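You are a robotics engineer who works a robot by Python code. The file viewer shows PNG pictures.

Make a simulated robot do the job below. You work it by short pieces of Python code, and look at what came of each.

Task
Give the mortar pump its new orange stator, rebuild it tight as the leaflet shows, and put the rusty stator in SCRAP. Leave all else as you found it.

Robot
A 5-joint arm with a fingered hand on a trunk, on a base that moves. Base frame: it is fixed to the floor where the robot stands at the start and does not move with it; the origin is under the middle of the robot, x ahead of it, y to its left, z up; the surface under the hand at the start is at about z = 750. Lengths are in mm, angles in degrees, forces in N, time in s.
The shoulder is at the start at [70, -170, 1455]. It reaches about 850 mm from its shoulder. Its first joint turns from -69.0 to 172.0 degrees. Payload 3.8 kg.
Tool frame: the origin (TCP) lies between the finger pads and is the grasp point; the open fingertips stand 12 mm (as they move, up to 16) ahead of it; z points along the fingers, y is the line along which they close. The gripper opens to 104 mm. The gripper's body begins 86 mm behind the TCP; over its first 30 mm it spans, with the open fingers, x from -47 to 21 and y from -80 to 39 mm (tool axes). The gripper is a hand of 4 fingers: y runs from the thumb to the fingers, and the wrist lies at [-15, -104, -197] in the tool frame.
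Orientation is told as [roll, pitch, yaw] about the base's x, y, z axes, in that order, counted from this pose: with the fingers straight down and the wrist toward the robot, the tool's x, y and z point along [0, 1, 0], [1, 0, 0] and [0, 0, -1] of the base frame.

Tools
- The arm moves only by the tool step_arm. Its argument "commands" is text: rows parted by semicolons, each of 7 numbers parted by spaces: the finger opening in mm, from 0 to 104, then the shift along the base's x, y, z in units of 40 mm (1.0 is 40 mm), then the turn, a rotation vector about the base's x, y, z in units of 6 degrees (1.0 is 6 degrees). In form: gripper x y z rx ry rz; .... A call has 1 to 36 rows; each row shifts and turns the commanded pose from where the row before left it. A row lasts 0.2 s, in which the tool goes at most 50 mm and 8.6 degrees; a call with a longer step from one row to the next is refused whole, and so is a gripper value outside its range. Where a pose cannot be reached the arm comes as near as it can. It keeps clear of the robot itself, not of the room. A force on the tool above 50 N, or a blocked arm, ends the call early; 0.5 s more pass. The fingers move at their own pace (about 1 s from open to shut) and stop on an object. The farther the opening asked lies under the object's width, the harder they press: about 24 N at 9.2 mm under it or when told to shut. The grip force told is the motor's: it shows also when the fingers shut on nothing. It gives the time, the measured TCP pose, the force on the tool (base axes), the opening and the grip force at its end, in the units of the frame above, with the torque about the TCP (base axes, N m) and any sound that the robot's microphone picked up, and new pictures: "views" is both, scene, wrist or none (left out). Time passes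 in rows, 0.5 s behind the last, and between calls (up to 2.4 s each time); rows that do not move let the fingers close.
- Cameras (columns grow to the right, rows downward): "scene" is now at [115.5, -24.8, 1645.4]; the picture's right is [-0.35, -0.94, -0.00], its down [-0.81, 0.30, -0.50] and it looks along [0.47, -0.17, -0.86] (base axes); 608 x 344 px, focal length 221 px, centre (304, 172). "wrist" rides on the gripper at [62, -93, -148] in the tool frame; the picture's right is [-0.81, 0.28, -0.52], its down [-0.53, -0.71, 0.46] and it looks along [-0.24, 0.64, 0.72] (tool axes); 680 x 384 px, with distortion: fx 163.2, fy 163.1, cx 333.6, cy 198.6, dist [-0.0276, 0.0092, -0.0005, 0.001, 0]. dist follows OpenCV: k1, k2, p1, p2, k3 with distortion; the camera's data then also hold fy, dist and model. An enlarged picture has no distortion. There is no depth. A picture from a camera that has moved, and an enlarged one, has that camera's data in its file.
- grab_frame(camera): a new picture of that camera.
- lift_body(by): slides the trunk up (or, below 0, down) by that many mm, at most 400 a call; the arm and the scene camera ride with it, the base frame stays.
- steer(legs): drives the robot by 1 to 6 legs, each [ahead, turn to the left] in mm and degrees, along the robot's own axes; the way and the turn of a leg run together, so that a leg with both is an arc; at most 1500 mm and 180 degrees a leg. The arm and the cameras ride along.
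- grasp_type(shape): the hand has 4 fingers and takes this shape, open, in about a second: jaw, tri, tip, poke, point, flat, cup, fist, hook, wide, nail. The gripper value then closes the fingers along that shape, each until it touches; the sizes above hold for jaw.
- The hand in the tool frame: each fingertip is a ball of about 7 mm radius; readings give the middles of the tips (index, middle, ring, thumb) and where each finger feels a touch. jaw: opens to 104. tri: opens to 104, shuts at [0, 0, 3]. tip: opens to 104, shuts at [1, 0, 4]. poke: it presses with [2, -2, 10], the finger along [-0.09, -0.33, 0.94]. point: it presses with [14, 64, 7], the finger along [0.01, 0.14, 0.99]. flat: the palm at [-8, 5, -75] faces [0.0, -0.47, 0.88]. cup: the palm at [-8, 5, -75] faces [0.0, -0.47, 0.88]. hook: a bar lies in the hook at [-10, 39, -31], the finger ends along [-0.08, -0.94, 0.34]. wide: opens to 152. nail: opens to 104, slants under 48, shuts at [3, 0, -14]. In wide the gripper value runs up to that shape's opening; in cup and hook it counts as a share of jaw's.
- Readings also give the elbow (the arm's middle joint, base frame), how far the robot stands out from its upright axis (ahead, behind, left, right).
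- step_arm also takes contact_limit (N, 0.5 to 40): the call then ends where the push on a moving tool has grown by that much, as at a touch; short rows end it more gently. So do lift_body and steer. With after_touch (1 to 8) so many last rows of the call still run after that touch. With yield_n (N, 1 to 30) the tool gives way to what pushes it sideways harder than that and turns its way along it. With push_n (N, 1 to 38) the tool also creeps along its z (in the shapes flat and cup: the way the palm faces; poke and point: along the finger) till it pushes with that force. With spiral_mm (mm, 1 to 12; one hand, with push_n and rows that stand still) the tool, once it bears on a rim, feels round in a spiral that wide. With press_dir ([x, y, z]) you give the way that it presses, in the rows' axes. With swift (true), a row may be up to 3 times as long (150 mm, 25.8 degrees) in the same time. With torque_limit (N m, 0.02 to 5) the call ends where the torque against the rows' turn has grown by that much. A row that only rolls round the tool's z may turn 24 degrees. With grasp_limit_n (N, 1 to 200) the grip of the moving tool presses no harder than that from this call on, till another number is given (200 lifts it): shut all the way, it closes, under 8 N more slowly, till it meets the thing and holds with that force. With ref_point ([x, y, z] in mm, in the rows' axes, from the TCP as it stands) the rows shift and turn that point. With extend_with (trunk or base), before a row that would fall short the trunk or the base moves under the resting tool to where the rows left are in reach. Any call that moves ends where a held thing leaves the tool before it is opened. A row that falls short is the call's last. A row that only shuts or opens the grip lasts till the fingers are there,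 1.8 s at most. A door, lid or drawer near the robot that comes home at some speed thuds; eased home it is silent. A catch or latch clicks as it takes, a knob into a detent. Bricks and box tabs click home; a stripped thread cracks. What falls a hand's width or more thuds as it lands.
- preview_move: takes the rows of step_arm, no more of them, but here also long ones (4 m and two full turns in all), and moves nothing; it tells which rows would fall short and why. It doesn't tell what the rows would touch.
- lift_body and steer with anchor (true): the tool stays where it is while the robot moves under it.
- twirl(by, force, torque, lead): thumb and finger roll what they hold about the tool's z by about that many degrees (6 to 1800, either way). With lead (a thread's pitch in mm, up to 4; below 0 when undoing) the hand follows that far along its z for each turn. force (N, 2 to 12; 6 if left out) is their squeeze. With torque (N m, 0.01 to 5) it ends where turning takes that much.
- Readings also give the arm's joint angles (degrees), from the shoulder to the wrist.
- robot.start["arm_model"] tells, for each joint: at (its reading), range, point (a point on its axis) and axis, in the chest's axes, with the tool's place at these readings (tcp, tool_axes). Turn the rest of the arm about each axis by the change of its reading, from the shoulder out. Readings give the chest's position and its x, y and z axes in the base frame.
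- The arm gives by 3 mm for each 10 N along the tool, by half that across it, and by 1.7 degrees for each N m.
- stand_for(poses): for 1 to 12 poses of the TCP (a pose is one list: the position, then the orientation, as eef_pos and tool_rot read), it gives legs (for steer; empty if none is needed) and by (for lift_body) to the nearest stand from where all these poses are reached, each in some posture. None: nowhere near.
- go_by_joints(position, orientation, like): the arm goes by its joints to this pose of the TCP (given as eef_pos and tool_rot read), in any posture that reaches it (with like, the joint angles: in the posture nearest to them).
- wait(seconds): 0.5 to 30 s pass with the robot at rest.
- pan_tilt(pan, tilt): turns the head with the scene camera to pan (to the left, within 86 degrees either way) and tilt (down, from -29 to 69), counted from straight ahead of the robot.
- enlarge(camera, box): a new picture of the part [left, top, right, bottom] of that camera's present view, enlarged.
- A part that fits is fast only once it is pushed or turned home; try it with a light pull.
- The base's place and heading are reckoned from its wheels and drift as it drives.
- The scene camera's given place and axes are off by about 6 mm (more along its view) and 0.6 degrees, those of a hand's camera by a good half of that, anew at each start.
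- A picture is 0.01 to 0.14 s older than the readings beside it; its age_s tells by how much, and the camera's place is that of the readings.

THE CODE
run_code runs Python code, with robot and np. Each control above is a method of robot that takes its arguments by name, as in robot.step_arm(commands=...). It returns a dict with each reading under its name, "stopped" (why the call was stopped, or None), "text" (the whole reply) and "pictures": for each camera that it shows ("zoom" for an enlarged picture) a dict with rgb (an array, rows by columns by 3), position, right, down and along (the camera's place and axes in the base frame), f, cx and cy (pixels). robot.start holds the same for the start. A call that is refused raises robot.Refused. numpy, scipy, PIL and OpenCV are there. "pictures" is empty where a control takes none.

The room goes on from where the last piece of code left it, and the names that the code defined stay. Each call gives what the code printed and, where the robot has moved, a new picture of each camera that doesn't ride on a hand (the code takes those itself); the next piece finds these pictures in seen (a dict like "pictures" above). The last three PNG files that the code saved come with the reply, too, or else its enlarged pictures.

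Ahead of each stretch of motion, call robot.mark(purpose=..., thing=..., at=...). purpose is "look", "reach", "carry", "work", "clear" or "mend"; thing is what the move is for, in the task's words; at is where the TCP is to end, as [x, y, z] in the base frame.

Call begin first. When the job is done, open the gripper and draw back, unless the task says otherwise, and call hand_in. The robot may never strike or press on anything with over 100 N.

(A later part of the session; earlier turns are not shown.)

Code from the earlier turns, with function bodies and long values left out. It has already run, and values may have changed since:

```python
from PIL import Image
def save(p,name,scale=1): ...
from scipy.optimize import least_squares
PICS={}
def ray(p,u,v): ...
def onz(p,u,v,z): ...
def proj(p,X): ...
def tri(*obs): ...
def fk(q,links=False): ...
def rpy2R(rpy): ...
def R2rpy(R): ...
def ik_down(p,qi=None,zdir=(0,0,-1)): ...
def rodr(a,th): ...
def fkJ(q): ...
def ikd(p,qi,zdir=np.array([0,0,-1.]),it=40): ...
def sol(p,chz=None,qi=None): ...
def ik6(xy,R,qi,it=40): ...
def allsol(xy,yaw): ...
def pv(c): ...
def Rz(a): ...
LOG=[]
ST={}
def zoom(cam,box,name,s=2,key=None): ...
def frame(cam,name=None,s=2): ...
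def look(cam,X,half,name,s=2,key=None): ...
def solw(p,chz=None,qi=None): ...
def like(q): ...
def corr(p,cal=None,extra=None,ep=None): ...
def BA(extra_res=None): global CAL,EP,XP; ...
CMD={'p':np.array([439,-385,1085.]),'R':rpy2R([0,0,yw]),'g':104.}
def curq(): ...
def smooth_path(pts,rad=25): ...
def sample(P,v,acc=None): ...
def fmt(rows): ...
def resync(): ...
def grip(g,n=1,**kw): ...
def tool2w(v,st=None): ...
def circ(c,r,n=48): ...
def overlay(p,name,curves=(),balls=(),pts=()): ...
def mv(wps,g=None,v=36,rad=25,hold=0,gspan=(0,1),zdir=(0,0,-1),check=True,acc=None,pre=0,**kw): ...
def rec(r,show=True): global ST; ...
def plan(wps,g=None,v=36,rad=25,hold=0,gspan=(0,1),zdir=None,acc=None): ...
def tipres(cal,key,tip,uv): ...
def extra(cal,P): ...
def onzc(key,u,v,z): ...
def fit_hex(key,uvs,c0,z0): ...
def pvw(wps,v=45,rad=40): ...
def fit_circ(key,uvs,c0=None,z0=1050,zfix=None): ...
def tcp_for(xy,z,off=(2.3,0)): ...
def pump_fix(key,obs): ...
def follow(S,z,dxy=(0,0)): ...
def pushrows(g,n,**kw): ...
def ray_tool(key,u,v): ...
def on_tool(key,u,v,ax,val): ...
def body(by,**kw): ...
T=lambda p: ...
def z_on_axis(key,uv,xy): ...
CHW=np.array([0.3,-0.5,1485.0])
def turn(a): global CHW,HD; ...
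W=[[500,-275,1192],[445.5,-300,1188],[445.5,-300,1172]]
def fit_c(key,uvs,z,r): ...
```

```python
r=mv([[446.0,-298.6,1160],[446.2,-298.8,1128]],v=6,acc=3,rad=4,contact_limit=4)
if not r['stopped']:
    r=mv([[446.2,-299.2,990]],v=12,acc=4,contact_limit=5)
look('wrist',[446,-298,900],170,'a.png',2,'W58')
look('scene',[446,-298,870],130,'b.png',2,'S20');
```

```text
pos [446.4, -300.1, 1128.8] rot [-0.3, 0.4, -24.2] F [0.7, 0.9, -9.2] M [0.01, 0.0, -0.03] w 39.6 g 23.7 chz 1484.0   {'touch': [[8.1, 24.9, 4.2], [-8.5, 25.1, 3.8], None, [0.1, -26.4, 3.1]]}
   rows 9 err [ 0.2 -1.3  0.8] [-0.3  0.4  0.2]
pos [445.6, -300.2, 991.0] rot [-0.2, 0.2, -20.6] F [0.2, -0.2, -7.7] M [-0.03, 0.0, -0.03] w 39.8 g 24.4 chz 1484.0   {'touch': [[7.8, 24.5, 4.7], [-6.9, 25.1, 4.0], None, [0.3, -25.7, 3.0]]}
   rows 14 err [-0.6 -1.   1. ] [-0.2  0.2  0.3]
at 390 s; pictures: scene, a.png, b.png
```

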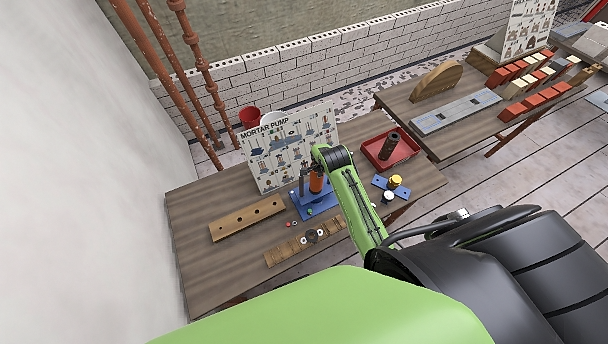

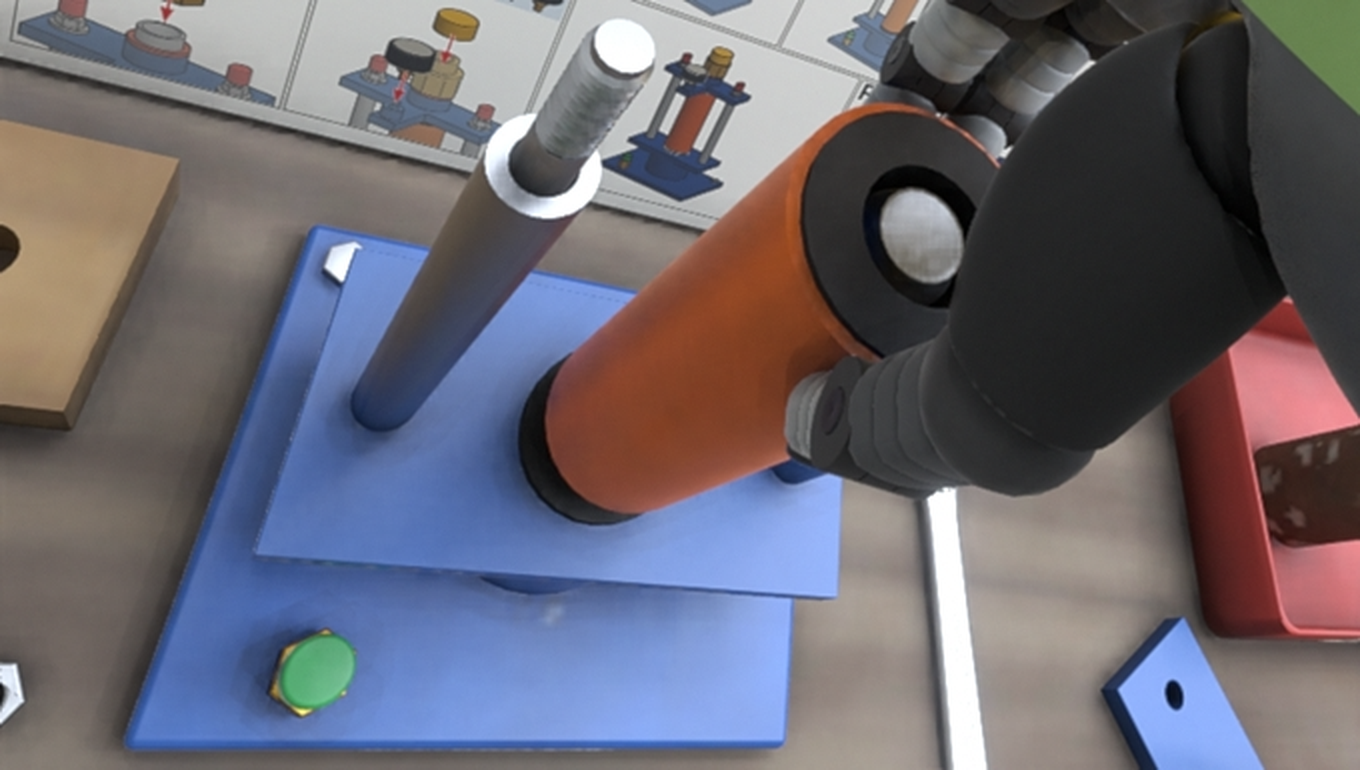

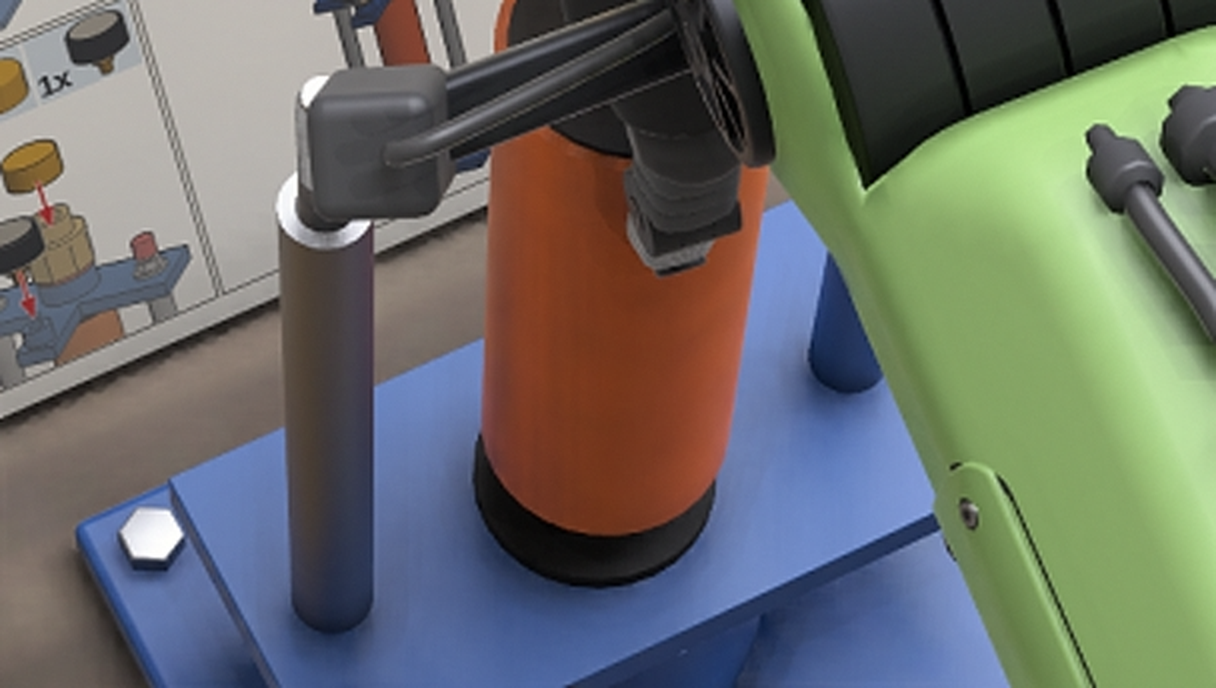

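```python
r=mv([[446.0,-299.0,964]],v=2.5,acc=2.5,contact_limit=12)
r=rec(robot.wait(seconds=0.5))
look('wrist',[446,-298,900],170,'a.png',2,'W59')
look('scene',[446,-298,850],100,'b.png',2,'S21');
```

```text
pos [446.0, -299.3, 981.9] rot [-0.3, 0.1, -20.3] F [0.6, -0.5, -3.9] M [-0.01, 0.0, -0.02] w 40.4 g 23.9 chz 1482.7 STOP: stopped in row 9: the force on the tool changed by as much as was asked; the commanded pose now lies on the row's line, as far along as the tool got {'touch': [[7.9, 25.1, 4.3], [-7.4, 24.6, 3.3], None, [0.7, -26.6, 3.1]]}
pos [445.6, -299.2, 982.0] rot [-0.3, 0.0, -20.3] F [0.2, -0.8, -4.5] M [-0.01, -0.07, 0.02] w 40.4 g 24.3 chz 1482.8   {'mean force': [0.15, -0.21, -4.23], 'touch': [[7.6, 25.1, 4.2], [-6.8, 25.2, 3.7], None, [-0.5, -25.8, 3.0]]}
at 392 s; pictures: scene, a.png, b.png
```

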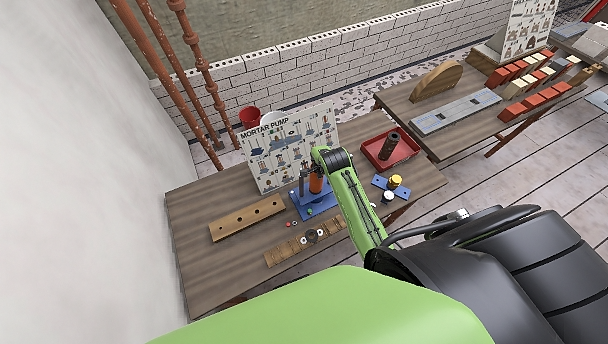

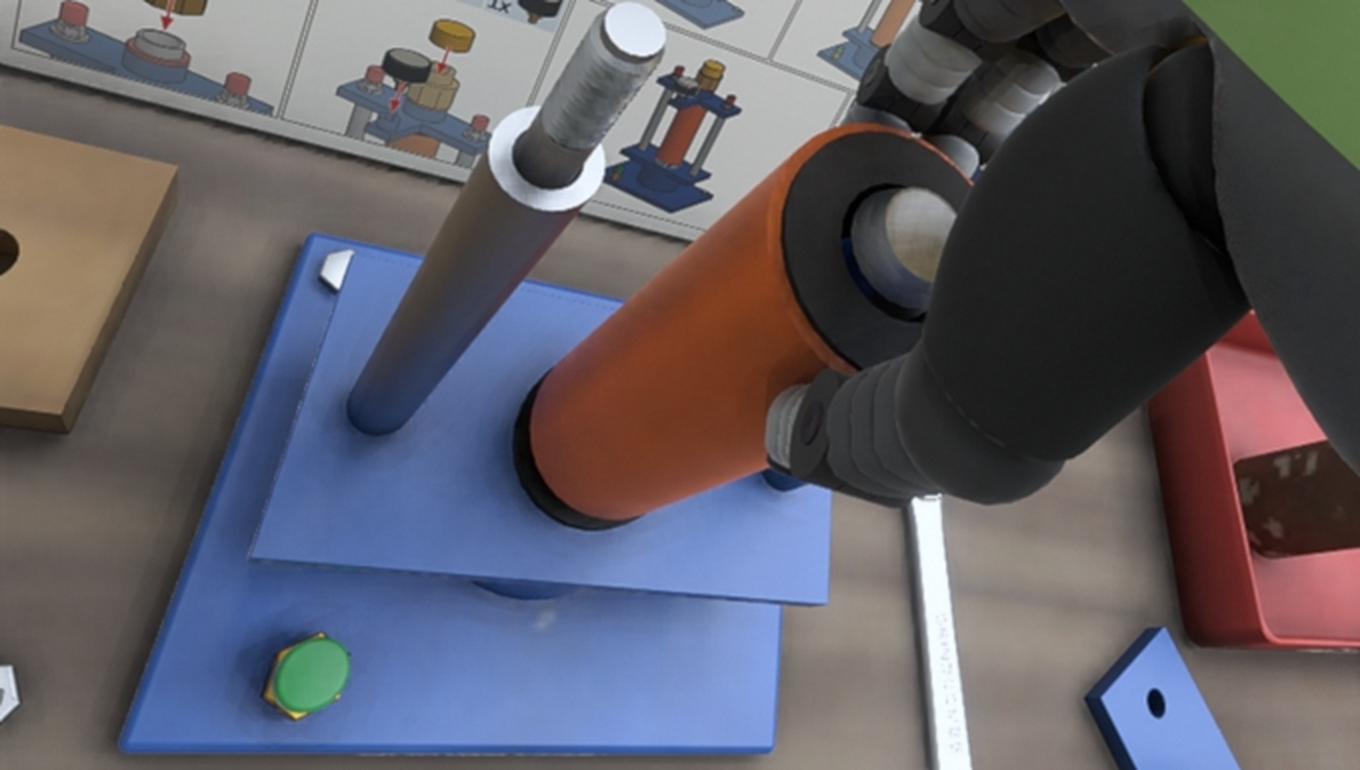

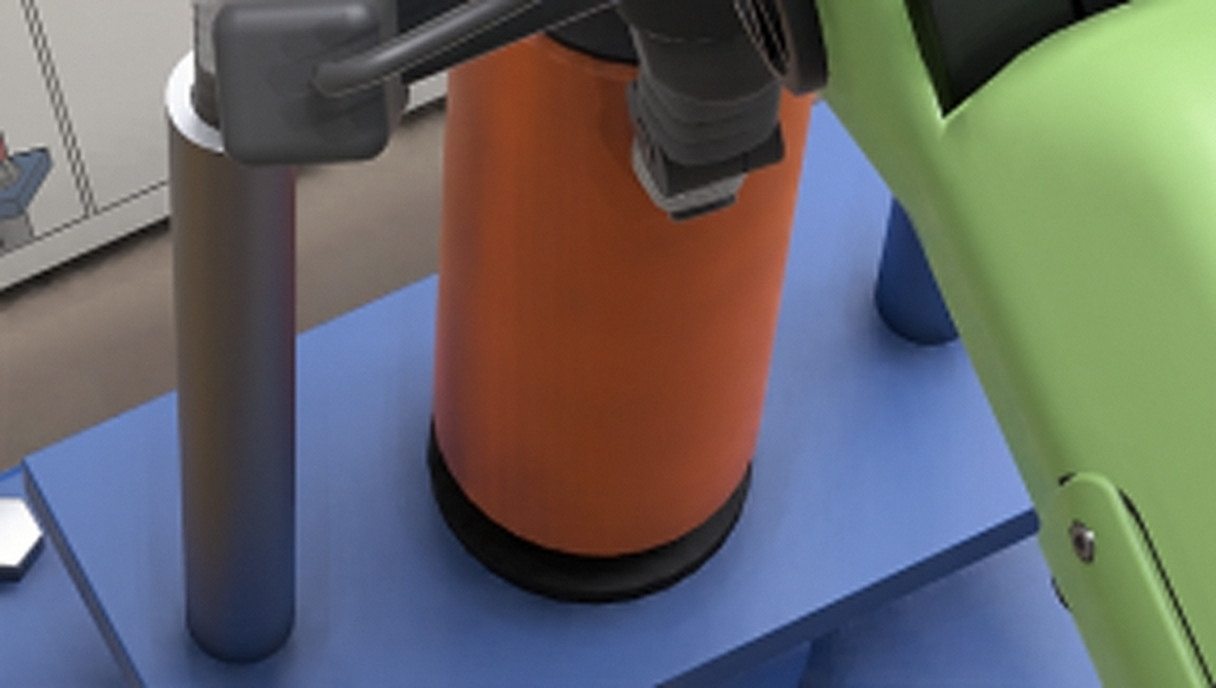

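```python
zz=look('wrist',[446,-298,835],55,'a.png',2.5,'W60')
zz=look('scene',[446,-298,835],55,'b.png',2.5,'S22')
def edge_pts(p,mask_fn,c,z,r0,r1,angs):
    """radial search on the plane z for the outermost radius at which mask holds"""
    from scipy.ndimage import map_coordinates
    q=dict(corr(p));q['s']=1;img=p['rgb'].astype(float);out=[]
    for a in np.radians(angs):
        rr=np.arange(r0,r1,0.1);P=np.array([c[0],c[1],z])+rr[:,None]*[np.cos(a),np.sin(a),0];uv=proj(q,P)
        col=np.stack([map_coordinates(img[...,k],[uv[:,1],uv[:,0]],order=1) for k in range(3)],1);v=mask_fn(col)
        hi=np.median(v[:8]);lo=np.median(v[-8:]) if lo_fixed is None else lo_fixed;th=(hi+lo)/2
        i=np.argmax((v-th)*np.sign(hi-lo)<0)
        out.append(P[i,:2])
    return np.array(out)
def cfit(P,r):
    s=least_squares(lambda c:np.linalg.norm(P-c,axis=1)-r,[446,-300],loss='soft_l1',f_scale=0.2);return s.x.round(2),np.abs(s.fun).mean().round(2)
for k,angs in (('W60',np.arange(70,215,6)),('S22',np.arange(65,225,6))):
    lo_fixed=0
    P=edge_pts(PICS[k],lambda c:c[:,0]-c[:,2],(446,-300),837.5,20,33,angs)
    lo_fixed=None
    G=edge_pts(PICS[k],lambda c:np.clip(c[:,2]-c[:,0],0,None),(445,-300),822,24,33,angs)
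    print(k,'stator',cfit(P,27),'gasket',cfit(G,27))
```

```text
W60 stator (array([ 445.7, -300.6]), np.float64(0.24)) gasket (array([ 443.9, -298.9]), np.float64(1.13))
S22 stator (array([ 446. , -300.5]), np.float64(0.17)) gasket (array([ 444.6, -299.1]), np.float64(0.07))
at 392 s; pictures: a.png, b.png
```

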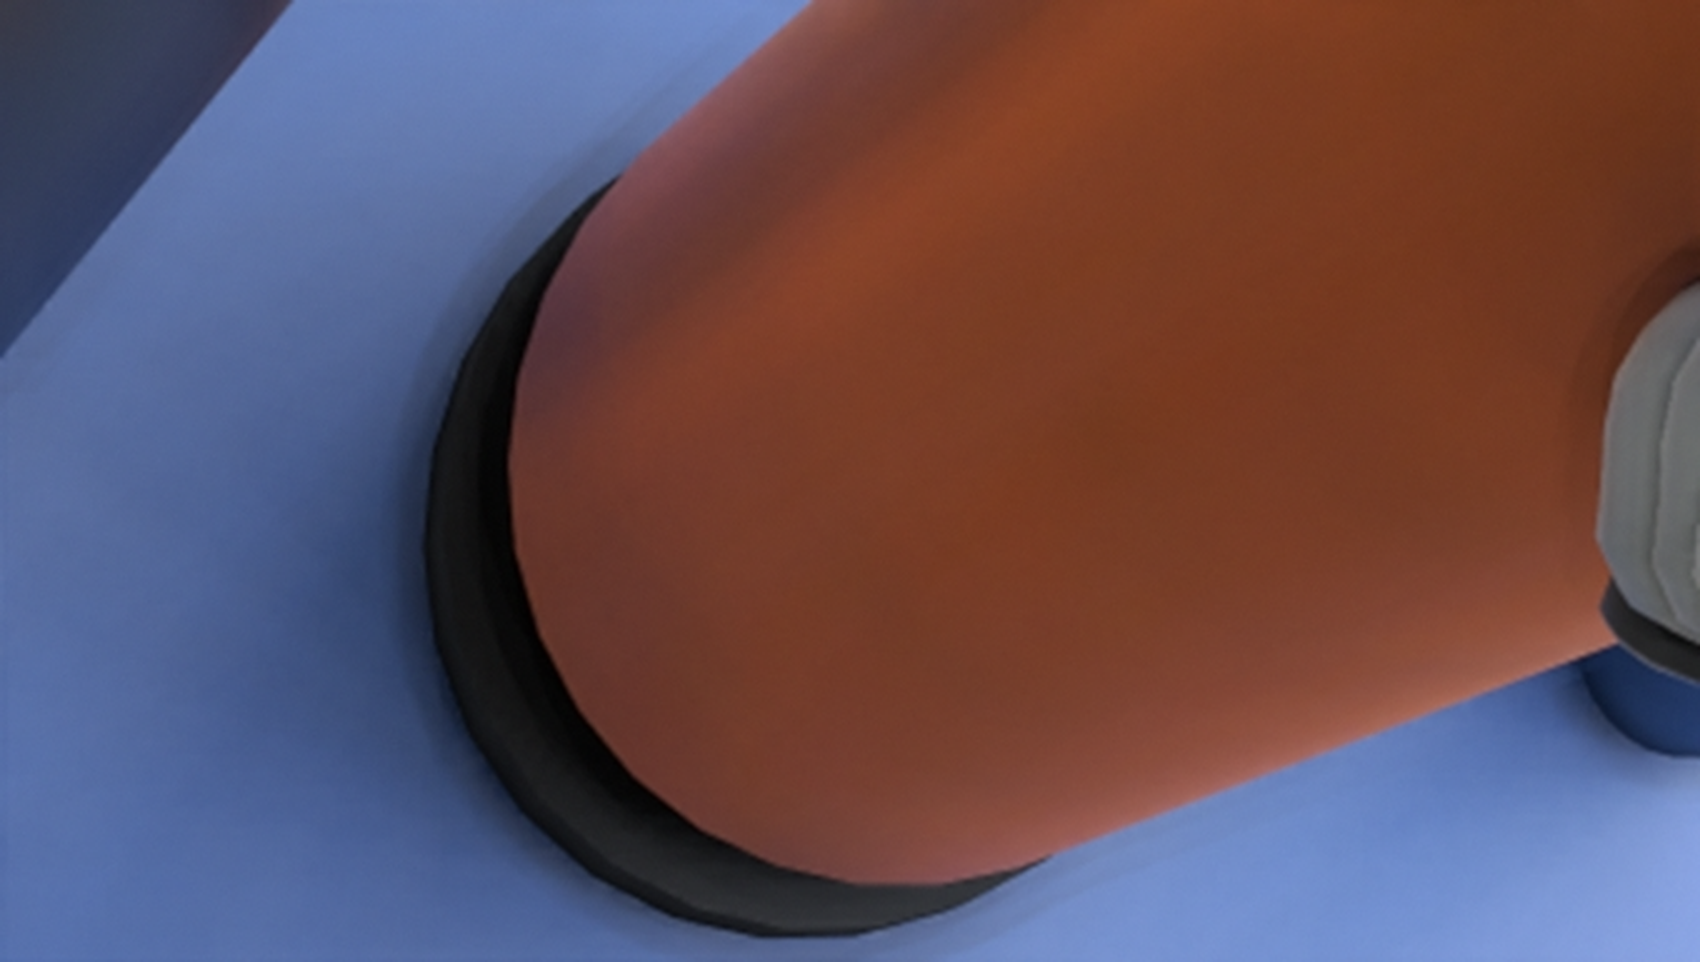

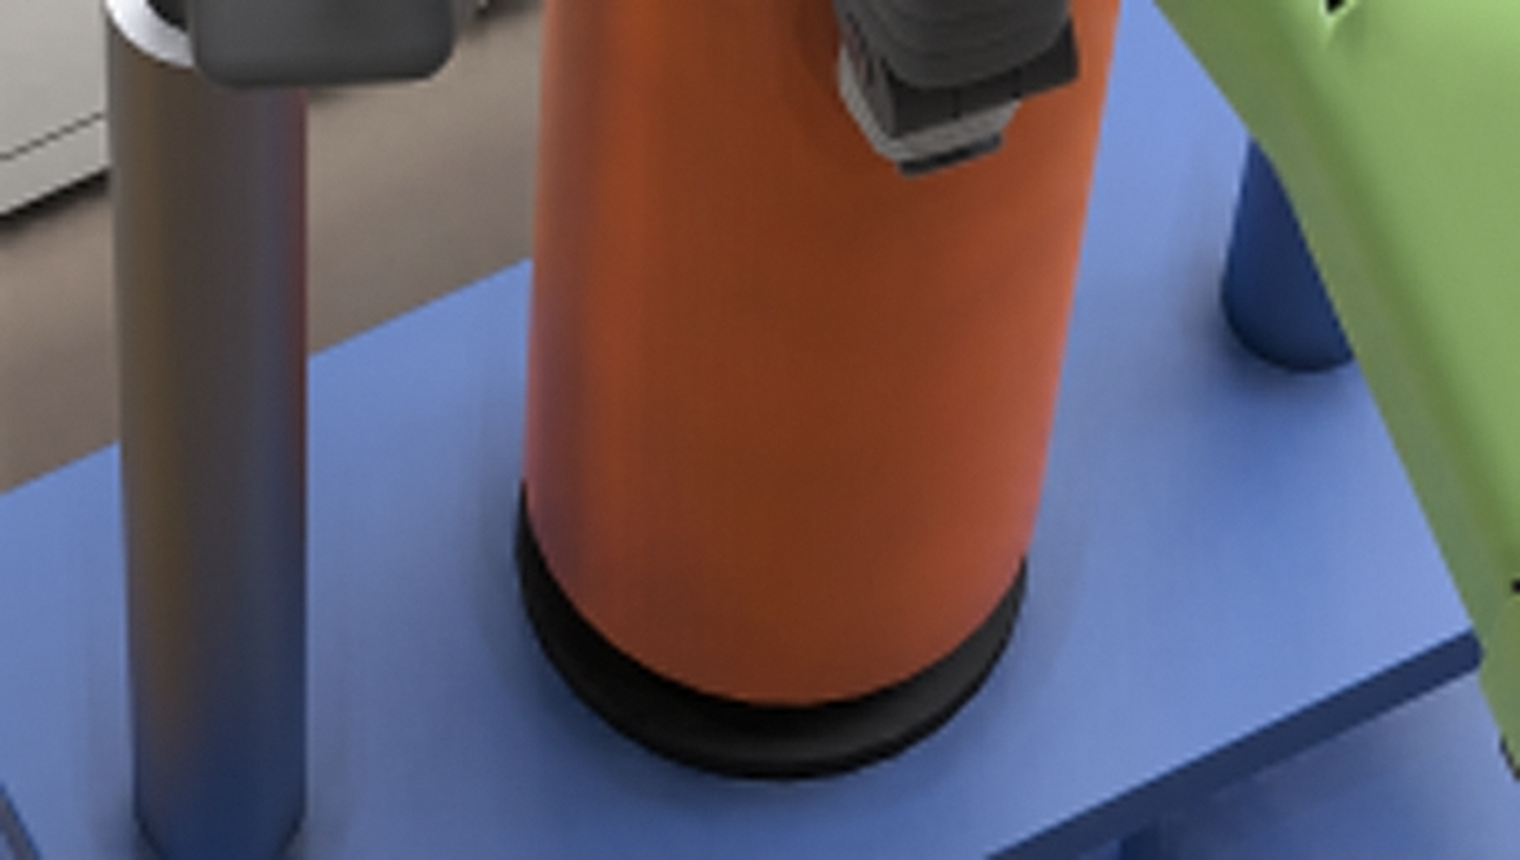

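```python
print(CMD, CHW)
print(ST['text'])
look('wrist',[446,-300,830],70,'a.png',4,'W70')
look('scene',[446,-300,900],160,'b.png',4,'S70')
```

```text
{'p': array([ 446.1, -299.1,  981.9]), 'R': array([[ 0.4,  0.9, -0. ],
       [ 0.9, -0.4,  0. ],
       [ 0. , -0. , -1. ]]), 'g': np.float64(0.0)} [   0.3   -0.5 1485. ]
time_s: 392.5
eef_pos: [445.6, -299.2, 982.0]
tool_rot: [-0.3, 0.0, -20.3]
wrist_force: [0.2, -0.8, -4.5]
mean force: [0.15, -0.21, -4.23]
moment: [-0.01, -0.07, 0.02]
width: 40.4
grip_force: 24.3
shape: tri
fingertips: [[7.6, 28.4, 4.3], [-8.3, 28.9, 4.3], [-24.8, -4.2, -65.8], [0.3, -31.0, 3.1]]
touch: [[7.6, 25.1, 4.2], [-6.8, 25.2, 3.7], -, [-0.5, -25.8, 3.0]]
joint angles: [0.4, 7.9, 0.0, 102.0, 0.0, -66.1, 12.7]
elbow: [63.0, -233.1, 1145.4]
trunk travel left (down, up): [-936.0, 4.0]
robot x, y, heading: [-2.4, -2.8, -10.3]
stands out: [554.0, 272.0, 309.0, 309.0]
chest position: [0.7, -0.3, 1482.8]
chest axes: [[0.9846, -0.1751, -0.0006], [0.1751, 0.9846, 0.0005], [0.0005, -0.0006, 1.0]]
head pan, tilt: [-20.4, 59.9]
at 392 s; pictures: none, as the robot has not moved
```

```python
import os
print(os.getcwd(), os.listdir('.')[:20])
p=look('wrist',[446,-300,830],70,'a.png',2,'W70')
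p=look('scene',[446,-300,900],160,'b.png',2,'S70')
for l in LOG[-8:]: print(l['time_s'],l['eef_pos'],l['wrist_force'],l['moment'],l['stopped'])
```

```text
/workdir/runs/start0 ['now.json', '.link', '.new', 'a.png', '.mark', 'c.png', '.shown', 'printed.txt', 'pics', 'b.png']
373.7 [720.7, -10.2, 1067.5] [-0.4, 0.3, -9.5] [0.04, 0.01, 0.0] None
376.4 [602.2, -130.7, 1195.5] [-0.2, -0.8, -8.3] [0.03, 0.03, -0.02] None
378.1 [569.5, -233.9, 1196.6] [0.1, 0.3, -8.8] [0.0, 0.0, 0.0] None
381.2 [444.2, -301.7, 1172.6] [-0.9, -0.1, -7.7] [0.04, 0.0, -0.01] None
383.6 [446.4, -300.1, 1128.8] [0.7, 0.9, -9.2] [0.01, 0.0, -0.03] None
389.8 [445.6, -300.2, 991.0] [0.2, -0.2, -7.7] [-0.03, 0.0, -0.03] None
392.0 [446.0, -299.3, 981.9] [0.6, -0.5, -3.9] [-0.01, 0.0, -0.02] stopped in row 9: the force on the tool changed by as much as was asked; the commanded pose now lies on the row's line, as far along as the tool got
392.5 [445.6, -299.2, 982.0] [0.2, -0.8, -4.5] [-0.01, -0.07, 0.02] None
at 392 s; pictures: a.png, b.png
```

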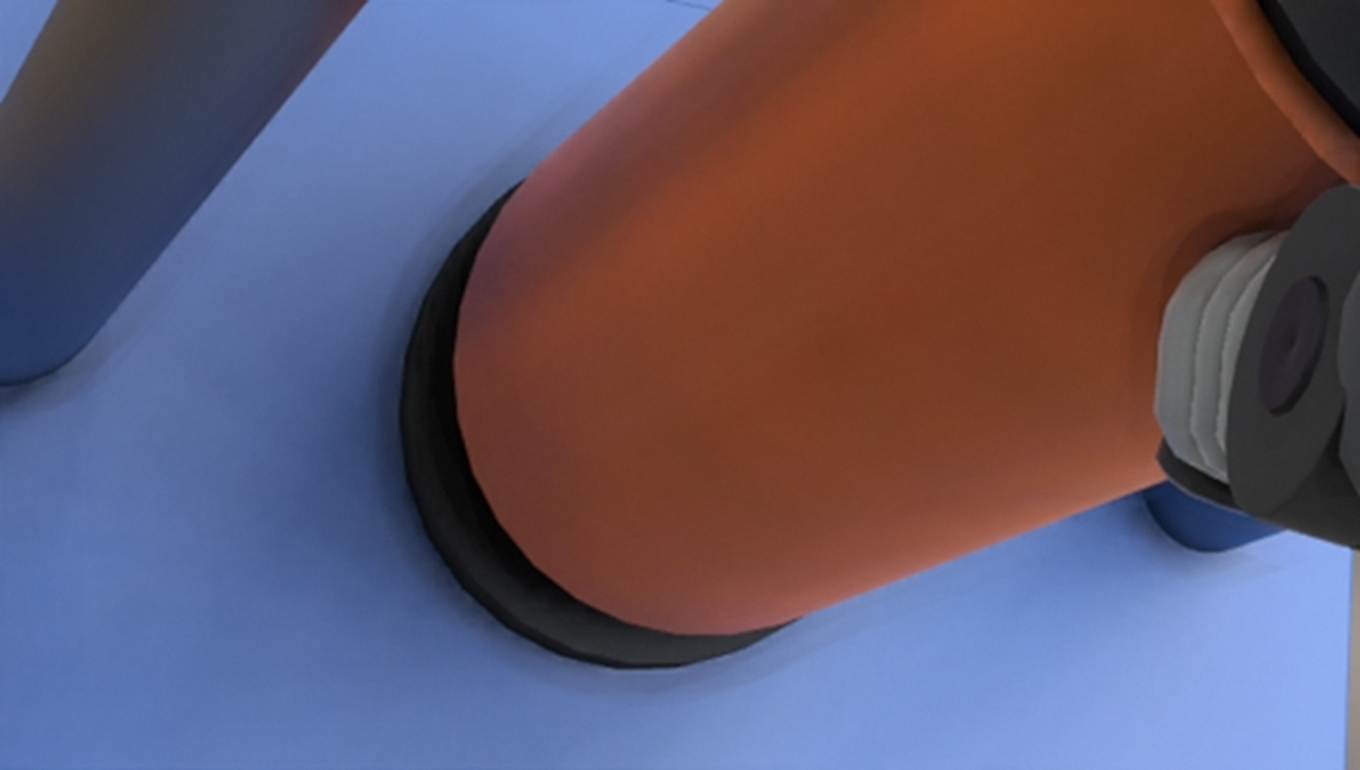

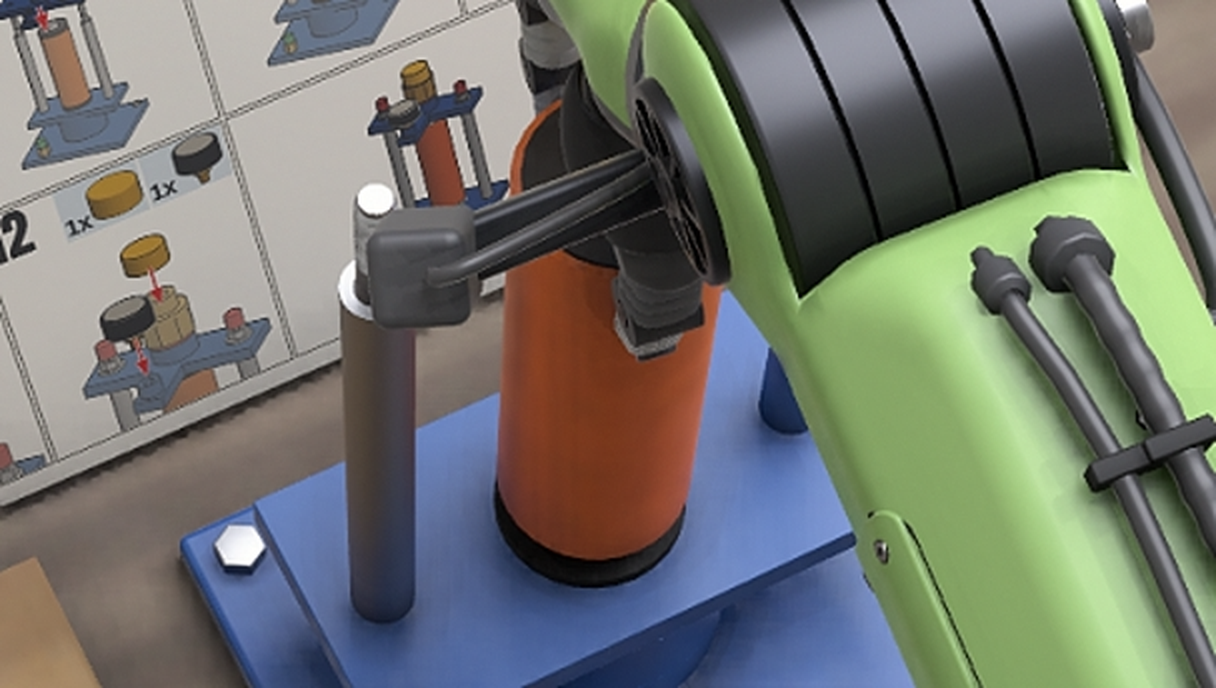

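```python
robot.mark(purpose='carry',thing='orange stator',at=[444.8,-297.8,970])
r=mv([[444.8,-297.8,982.3],[444.8,-297.8,978],[445.4,-298.6,968.5]],v=3,rad=0.8,acc=3,contact_limit=9)
print(ST['fingertips'])
p=look('wrist',[446,-300,830],70,'a.png',2,'W71')
```

```text
pos [444.5, -299.3, 981.3] rot [-0.6, -0.1, -19.8] F [1.2, -0.6, -5.3] M [-0.02, -0.08, 0.01] w 40.4 g 24.1 chz 1482.7 STOP: stopped in row 4: the force on the tool changed by as much as was asked; the commanded pose now lies on the row's line, as far along as the tool got {'touch': [[7.4, 25.2, 3.9], [-6.3, 25.1, 3.5], None, [0.2, -25.7, 2.8]]}
[[7.6, 28.4, 4.3], [-8.3, 28.9, 4.3], [-24.8, -4.2, -65.8], [-1.4, -30.9, 3.2]]
at 394 s; pictures: scene, a.png
```

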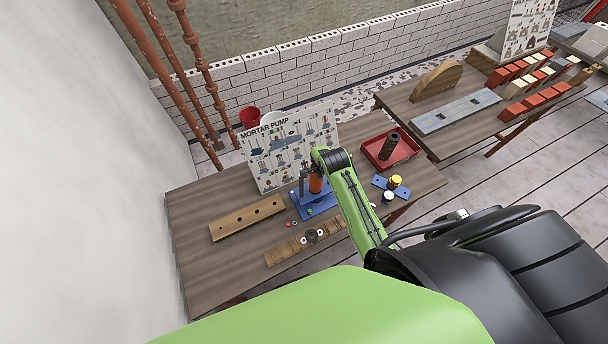

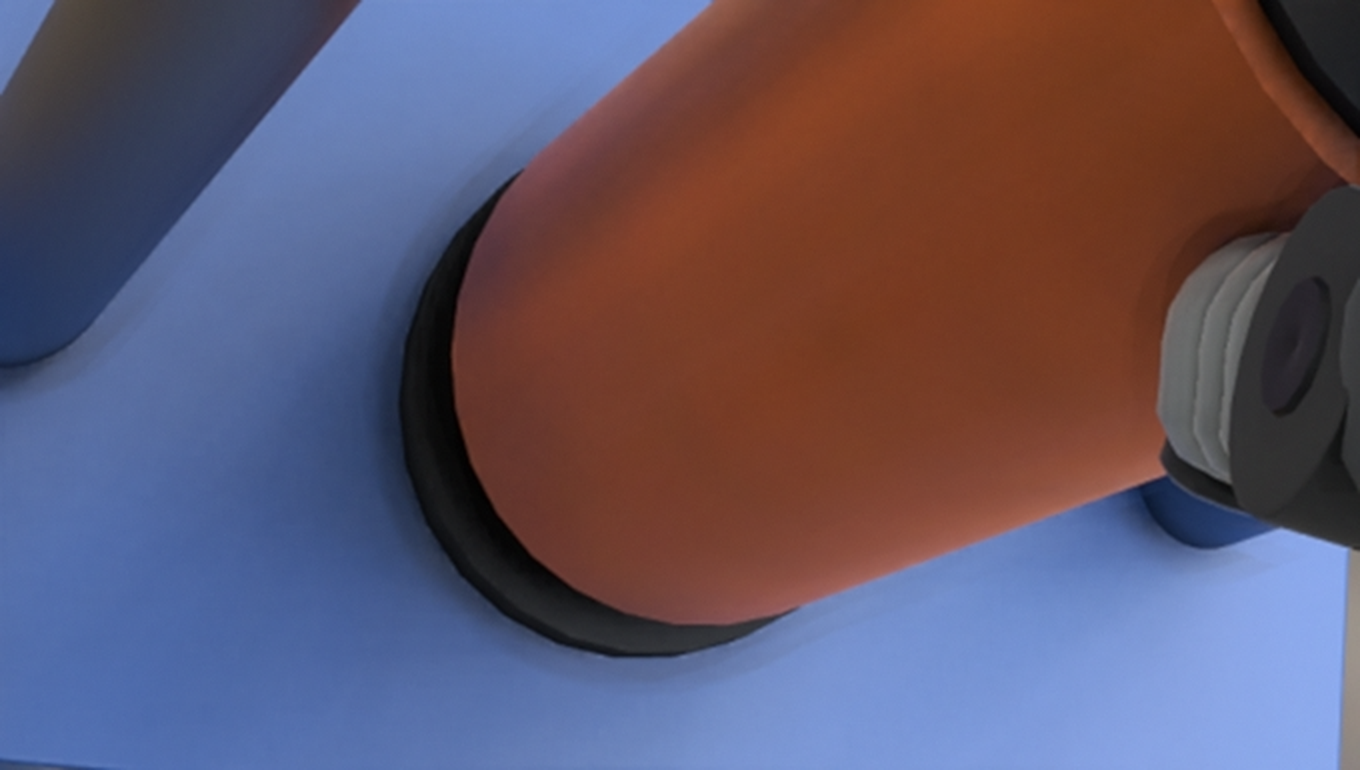

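```python
save(PICS['S15'],'a.png',2)
def montage(keys,name,cols=2):
    ims=[Image.fromarray(PICS[k]['rgb']).resize((680,385)) for k in keys]
    rows=(len(ims)+cols-1)//cols
    M=Image.new('RGB',(680*cols,385*rows))
    for i,im in enumerate(ims): M.paste(im,((i%cols)*680,(i//cols)*385))
    M.save(name)
montage(['S12','S13','W50','W51','S16','S19'],'b.png')
montage(['W48','W55','W49','W58','S20','S22'],'c.png')
```

```text
at 394 s; pictures: a.png, b.png, c.png
```

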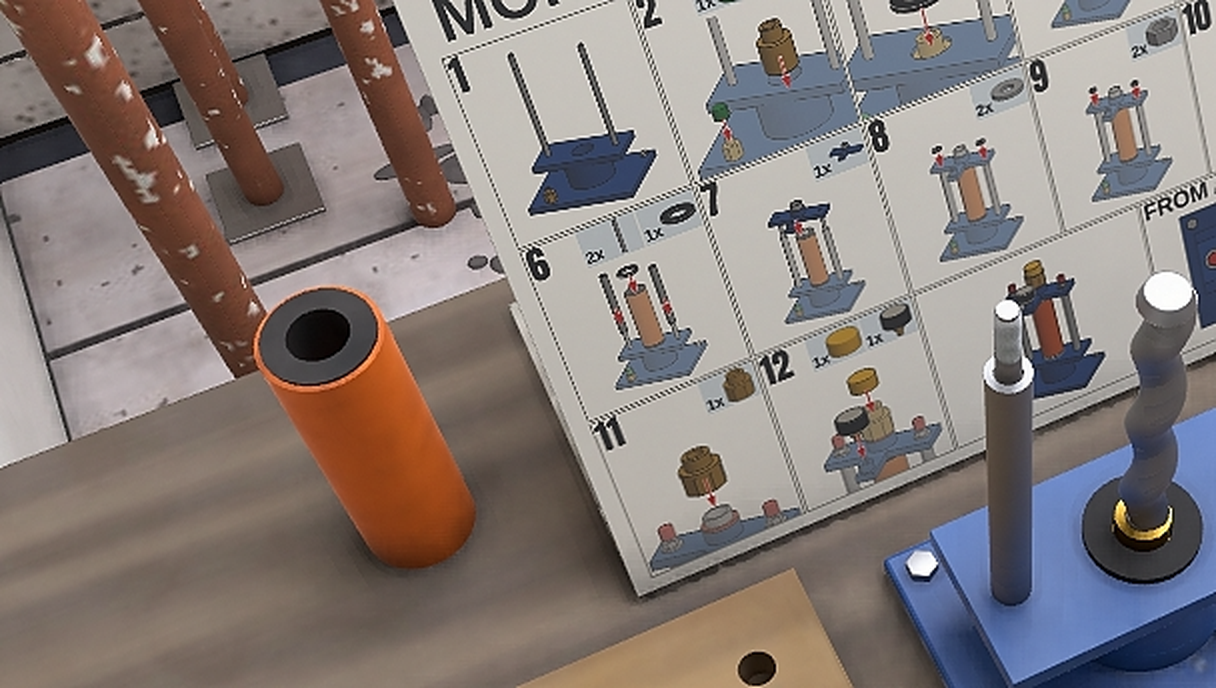

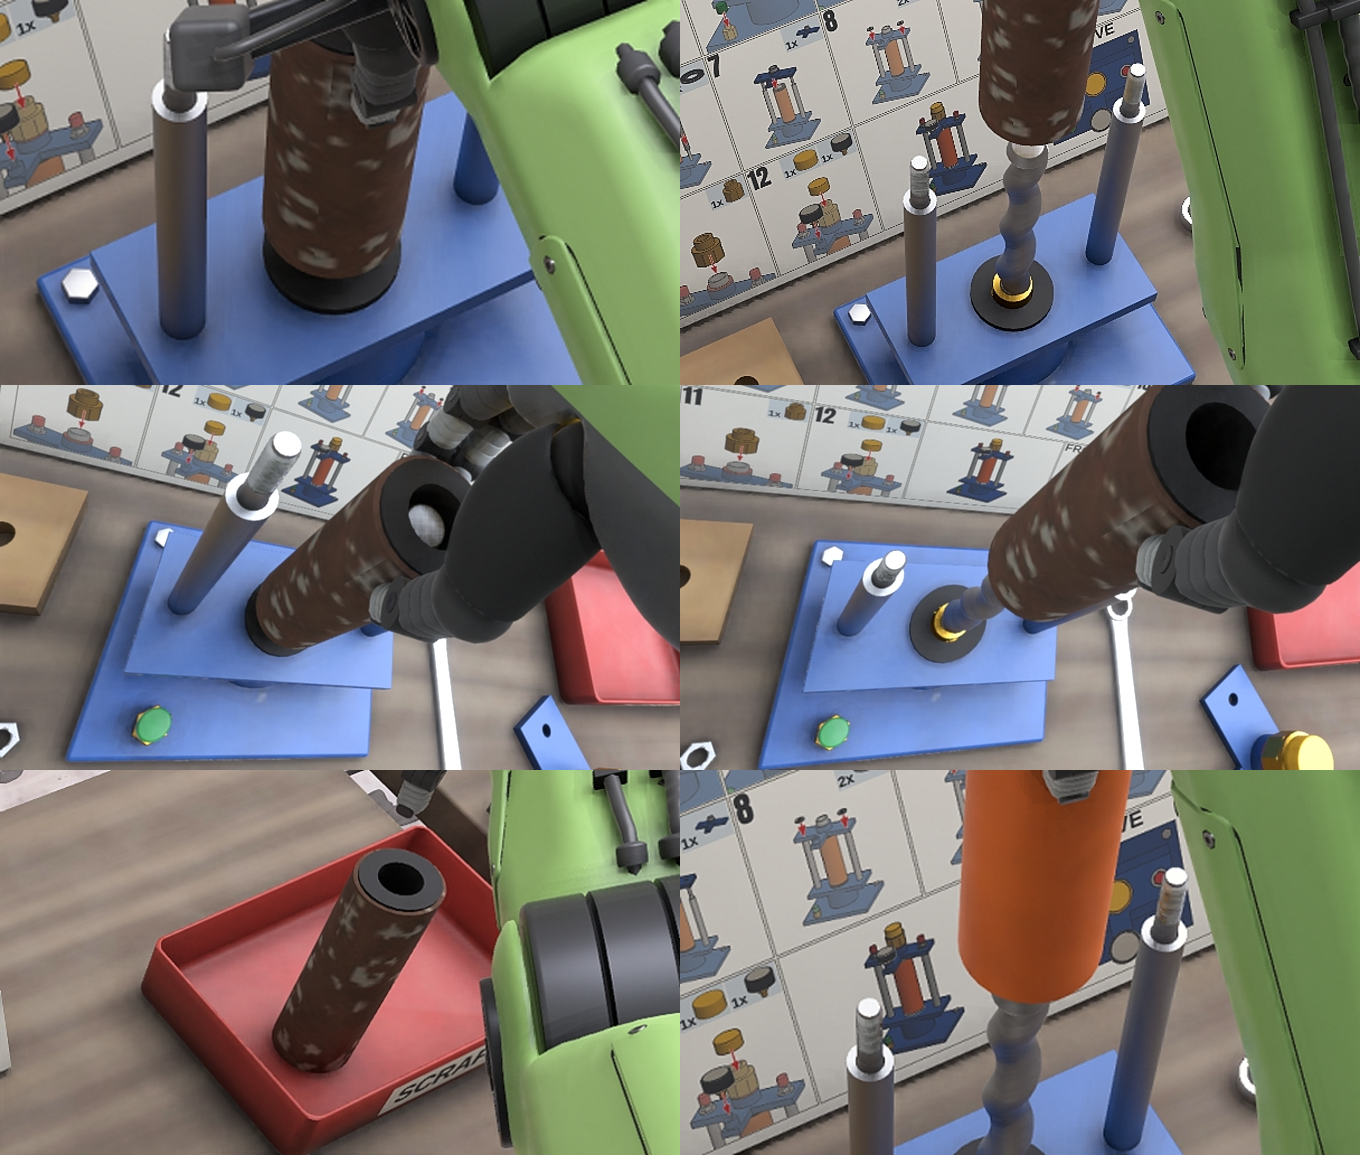

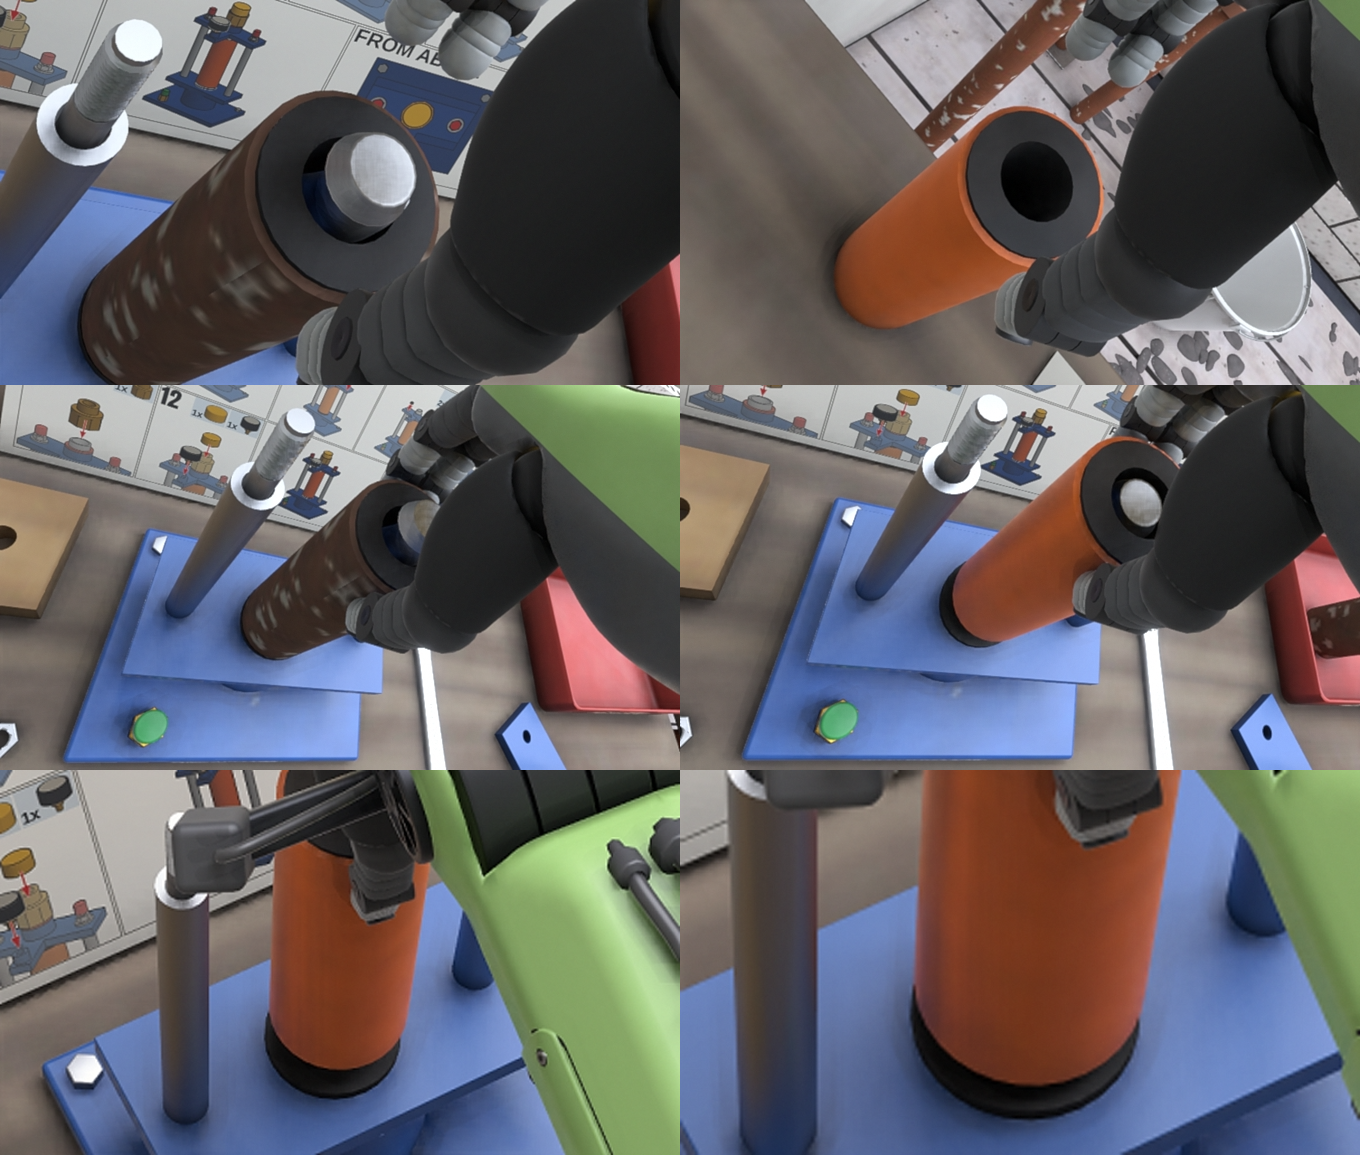

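```python
print(CMD['p'])
robot.mark(purpose='mend',thing='orange stator',at=[444.8,-297.8,984.5])
r=mv([[444.8,-297.8,984.5]],v=3,acc=3,hold=2)
print(ST['fingertips'])
p=look('wrist',[446,-300,830],60,'a.png',2,'W72')
p=look('scene',[446,-300,828],60,'b.png',2,'S72')
```

```text
[ 445.3 -298.3  981.5]
pos [443.7, -296.4, 979.6] rot [-0.5, 0.3, -19.8] F [-0.6, 0.9, -9.5] M [0.02, -0.03, 0.05] w 40.4 g 24.1 chz 1482.4   {'mean force': [0.33, -0.04, -8.27], 'touch': [[7.9, 25.5, 3.6], [-7.1, 25.0, 3.8], None, [0.6, -25.5, 3.1]]}
   rows 4 err [-1.1  1.4 -4.9] [-0.5  0.3  0.7]
[[7.6, 28.4, 4.3], [-8.3, 28.9, 4.3], [-24.8, -4.2, -65.8], [-1.4, -30.9, 3.2]]
at 395 s; pictures: scene, a.png, b.png
```

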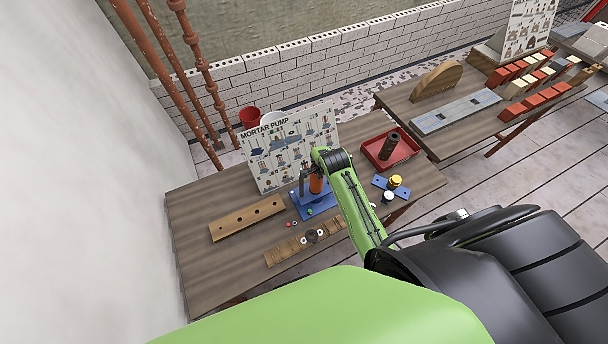

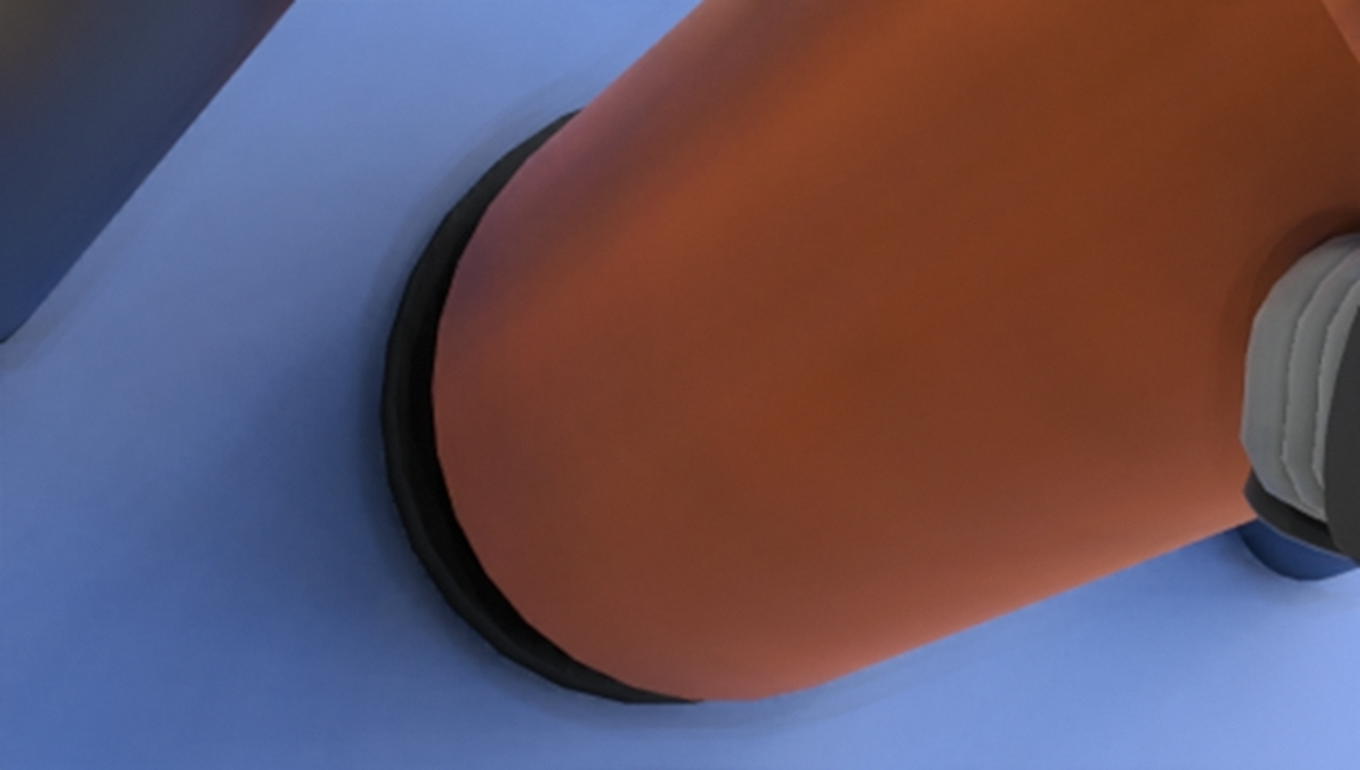

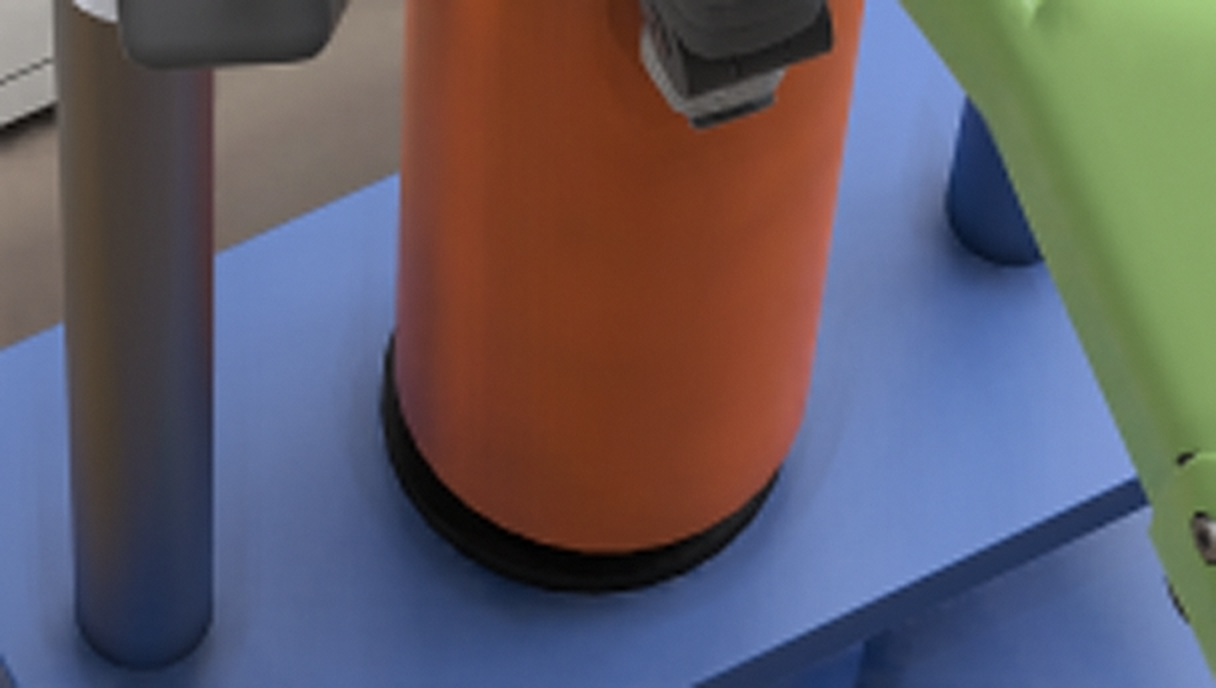

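```python
robot.mark(purpose='carry',thing='orange stator',at=[445,-298.5,970])
r=mv([[444.9,-298.0,981],[445.8,-299.8,975],[446,-300.2,969]],v=3,rad=1,acc=3,contact_limit=10)
print(ST['fingertips'],CMD['p'])
p=look('wrist',[446,-300,830],60,'a.png',2,'W73')
p=look('scene',[446,-300,828],60,'b.png',2,'S73')
```

```text
pos [446.6, -299.9, 973.5] rot [-0.5, 0.3, -19.8] F [1.1, -1.1, -3.4] M [0.05, 0.04, 0.01] w 40.4 g 24.2 chz 1482.3 STOP: stopped in row 6: the force on the tool changed by as much as was asked; the commanded pose now lies on the row's line, as far along as the tool got {'touch': [[8.1, 25.7, 4.3], [-7.1, 25.1, 4.0], None, [-1.5, -25.8, 3.2]]}
[[7.6, 28.4, 4.3], [-8.3, 28.9, 4.3], [-24.8, -4.2, -65.8], [-1.4, -30.9, 3.2]] [ 445.8 -299.9  973.5]
at 397 s; pictures: scene, a.png, b.png
```

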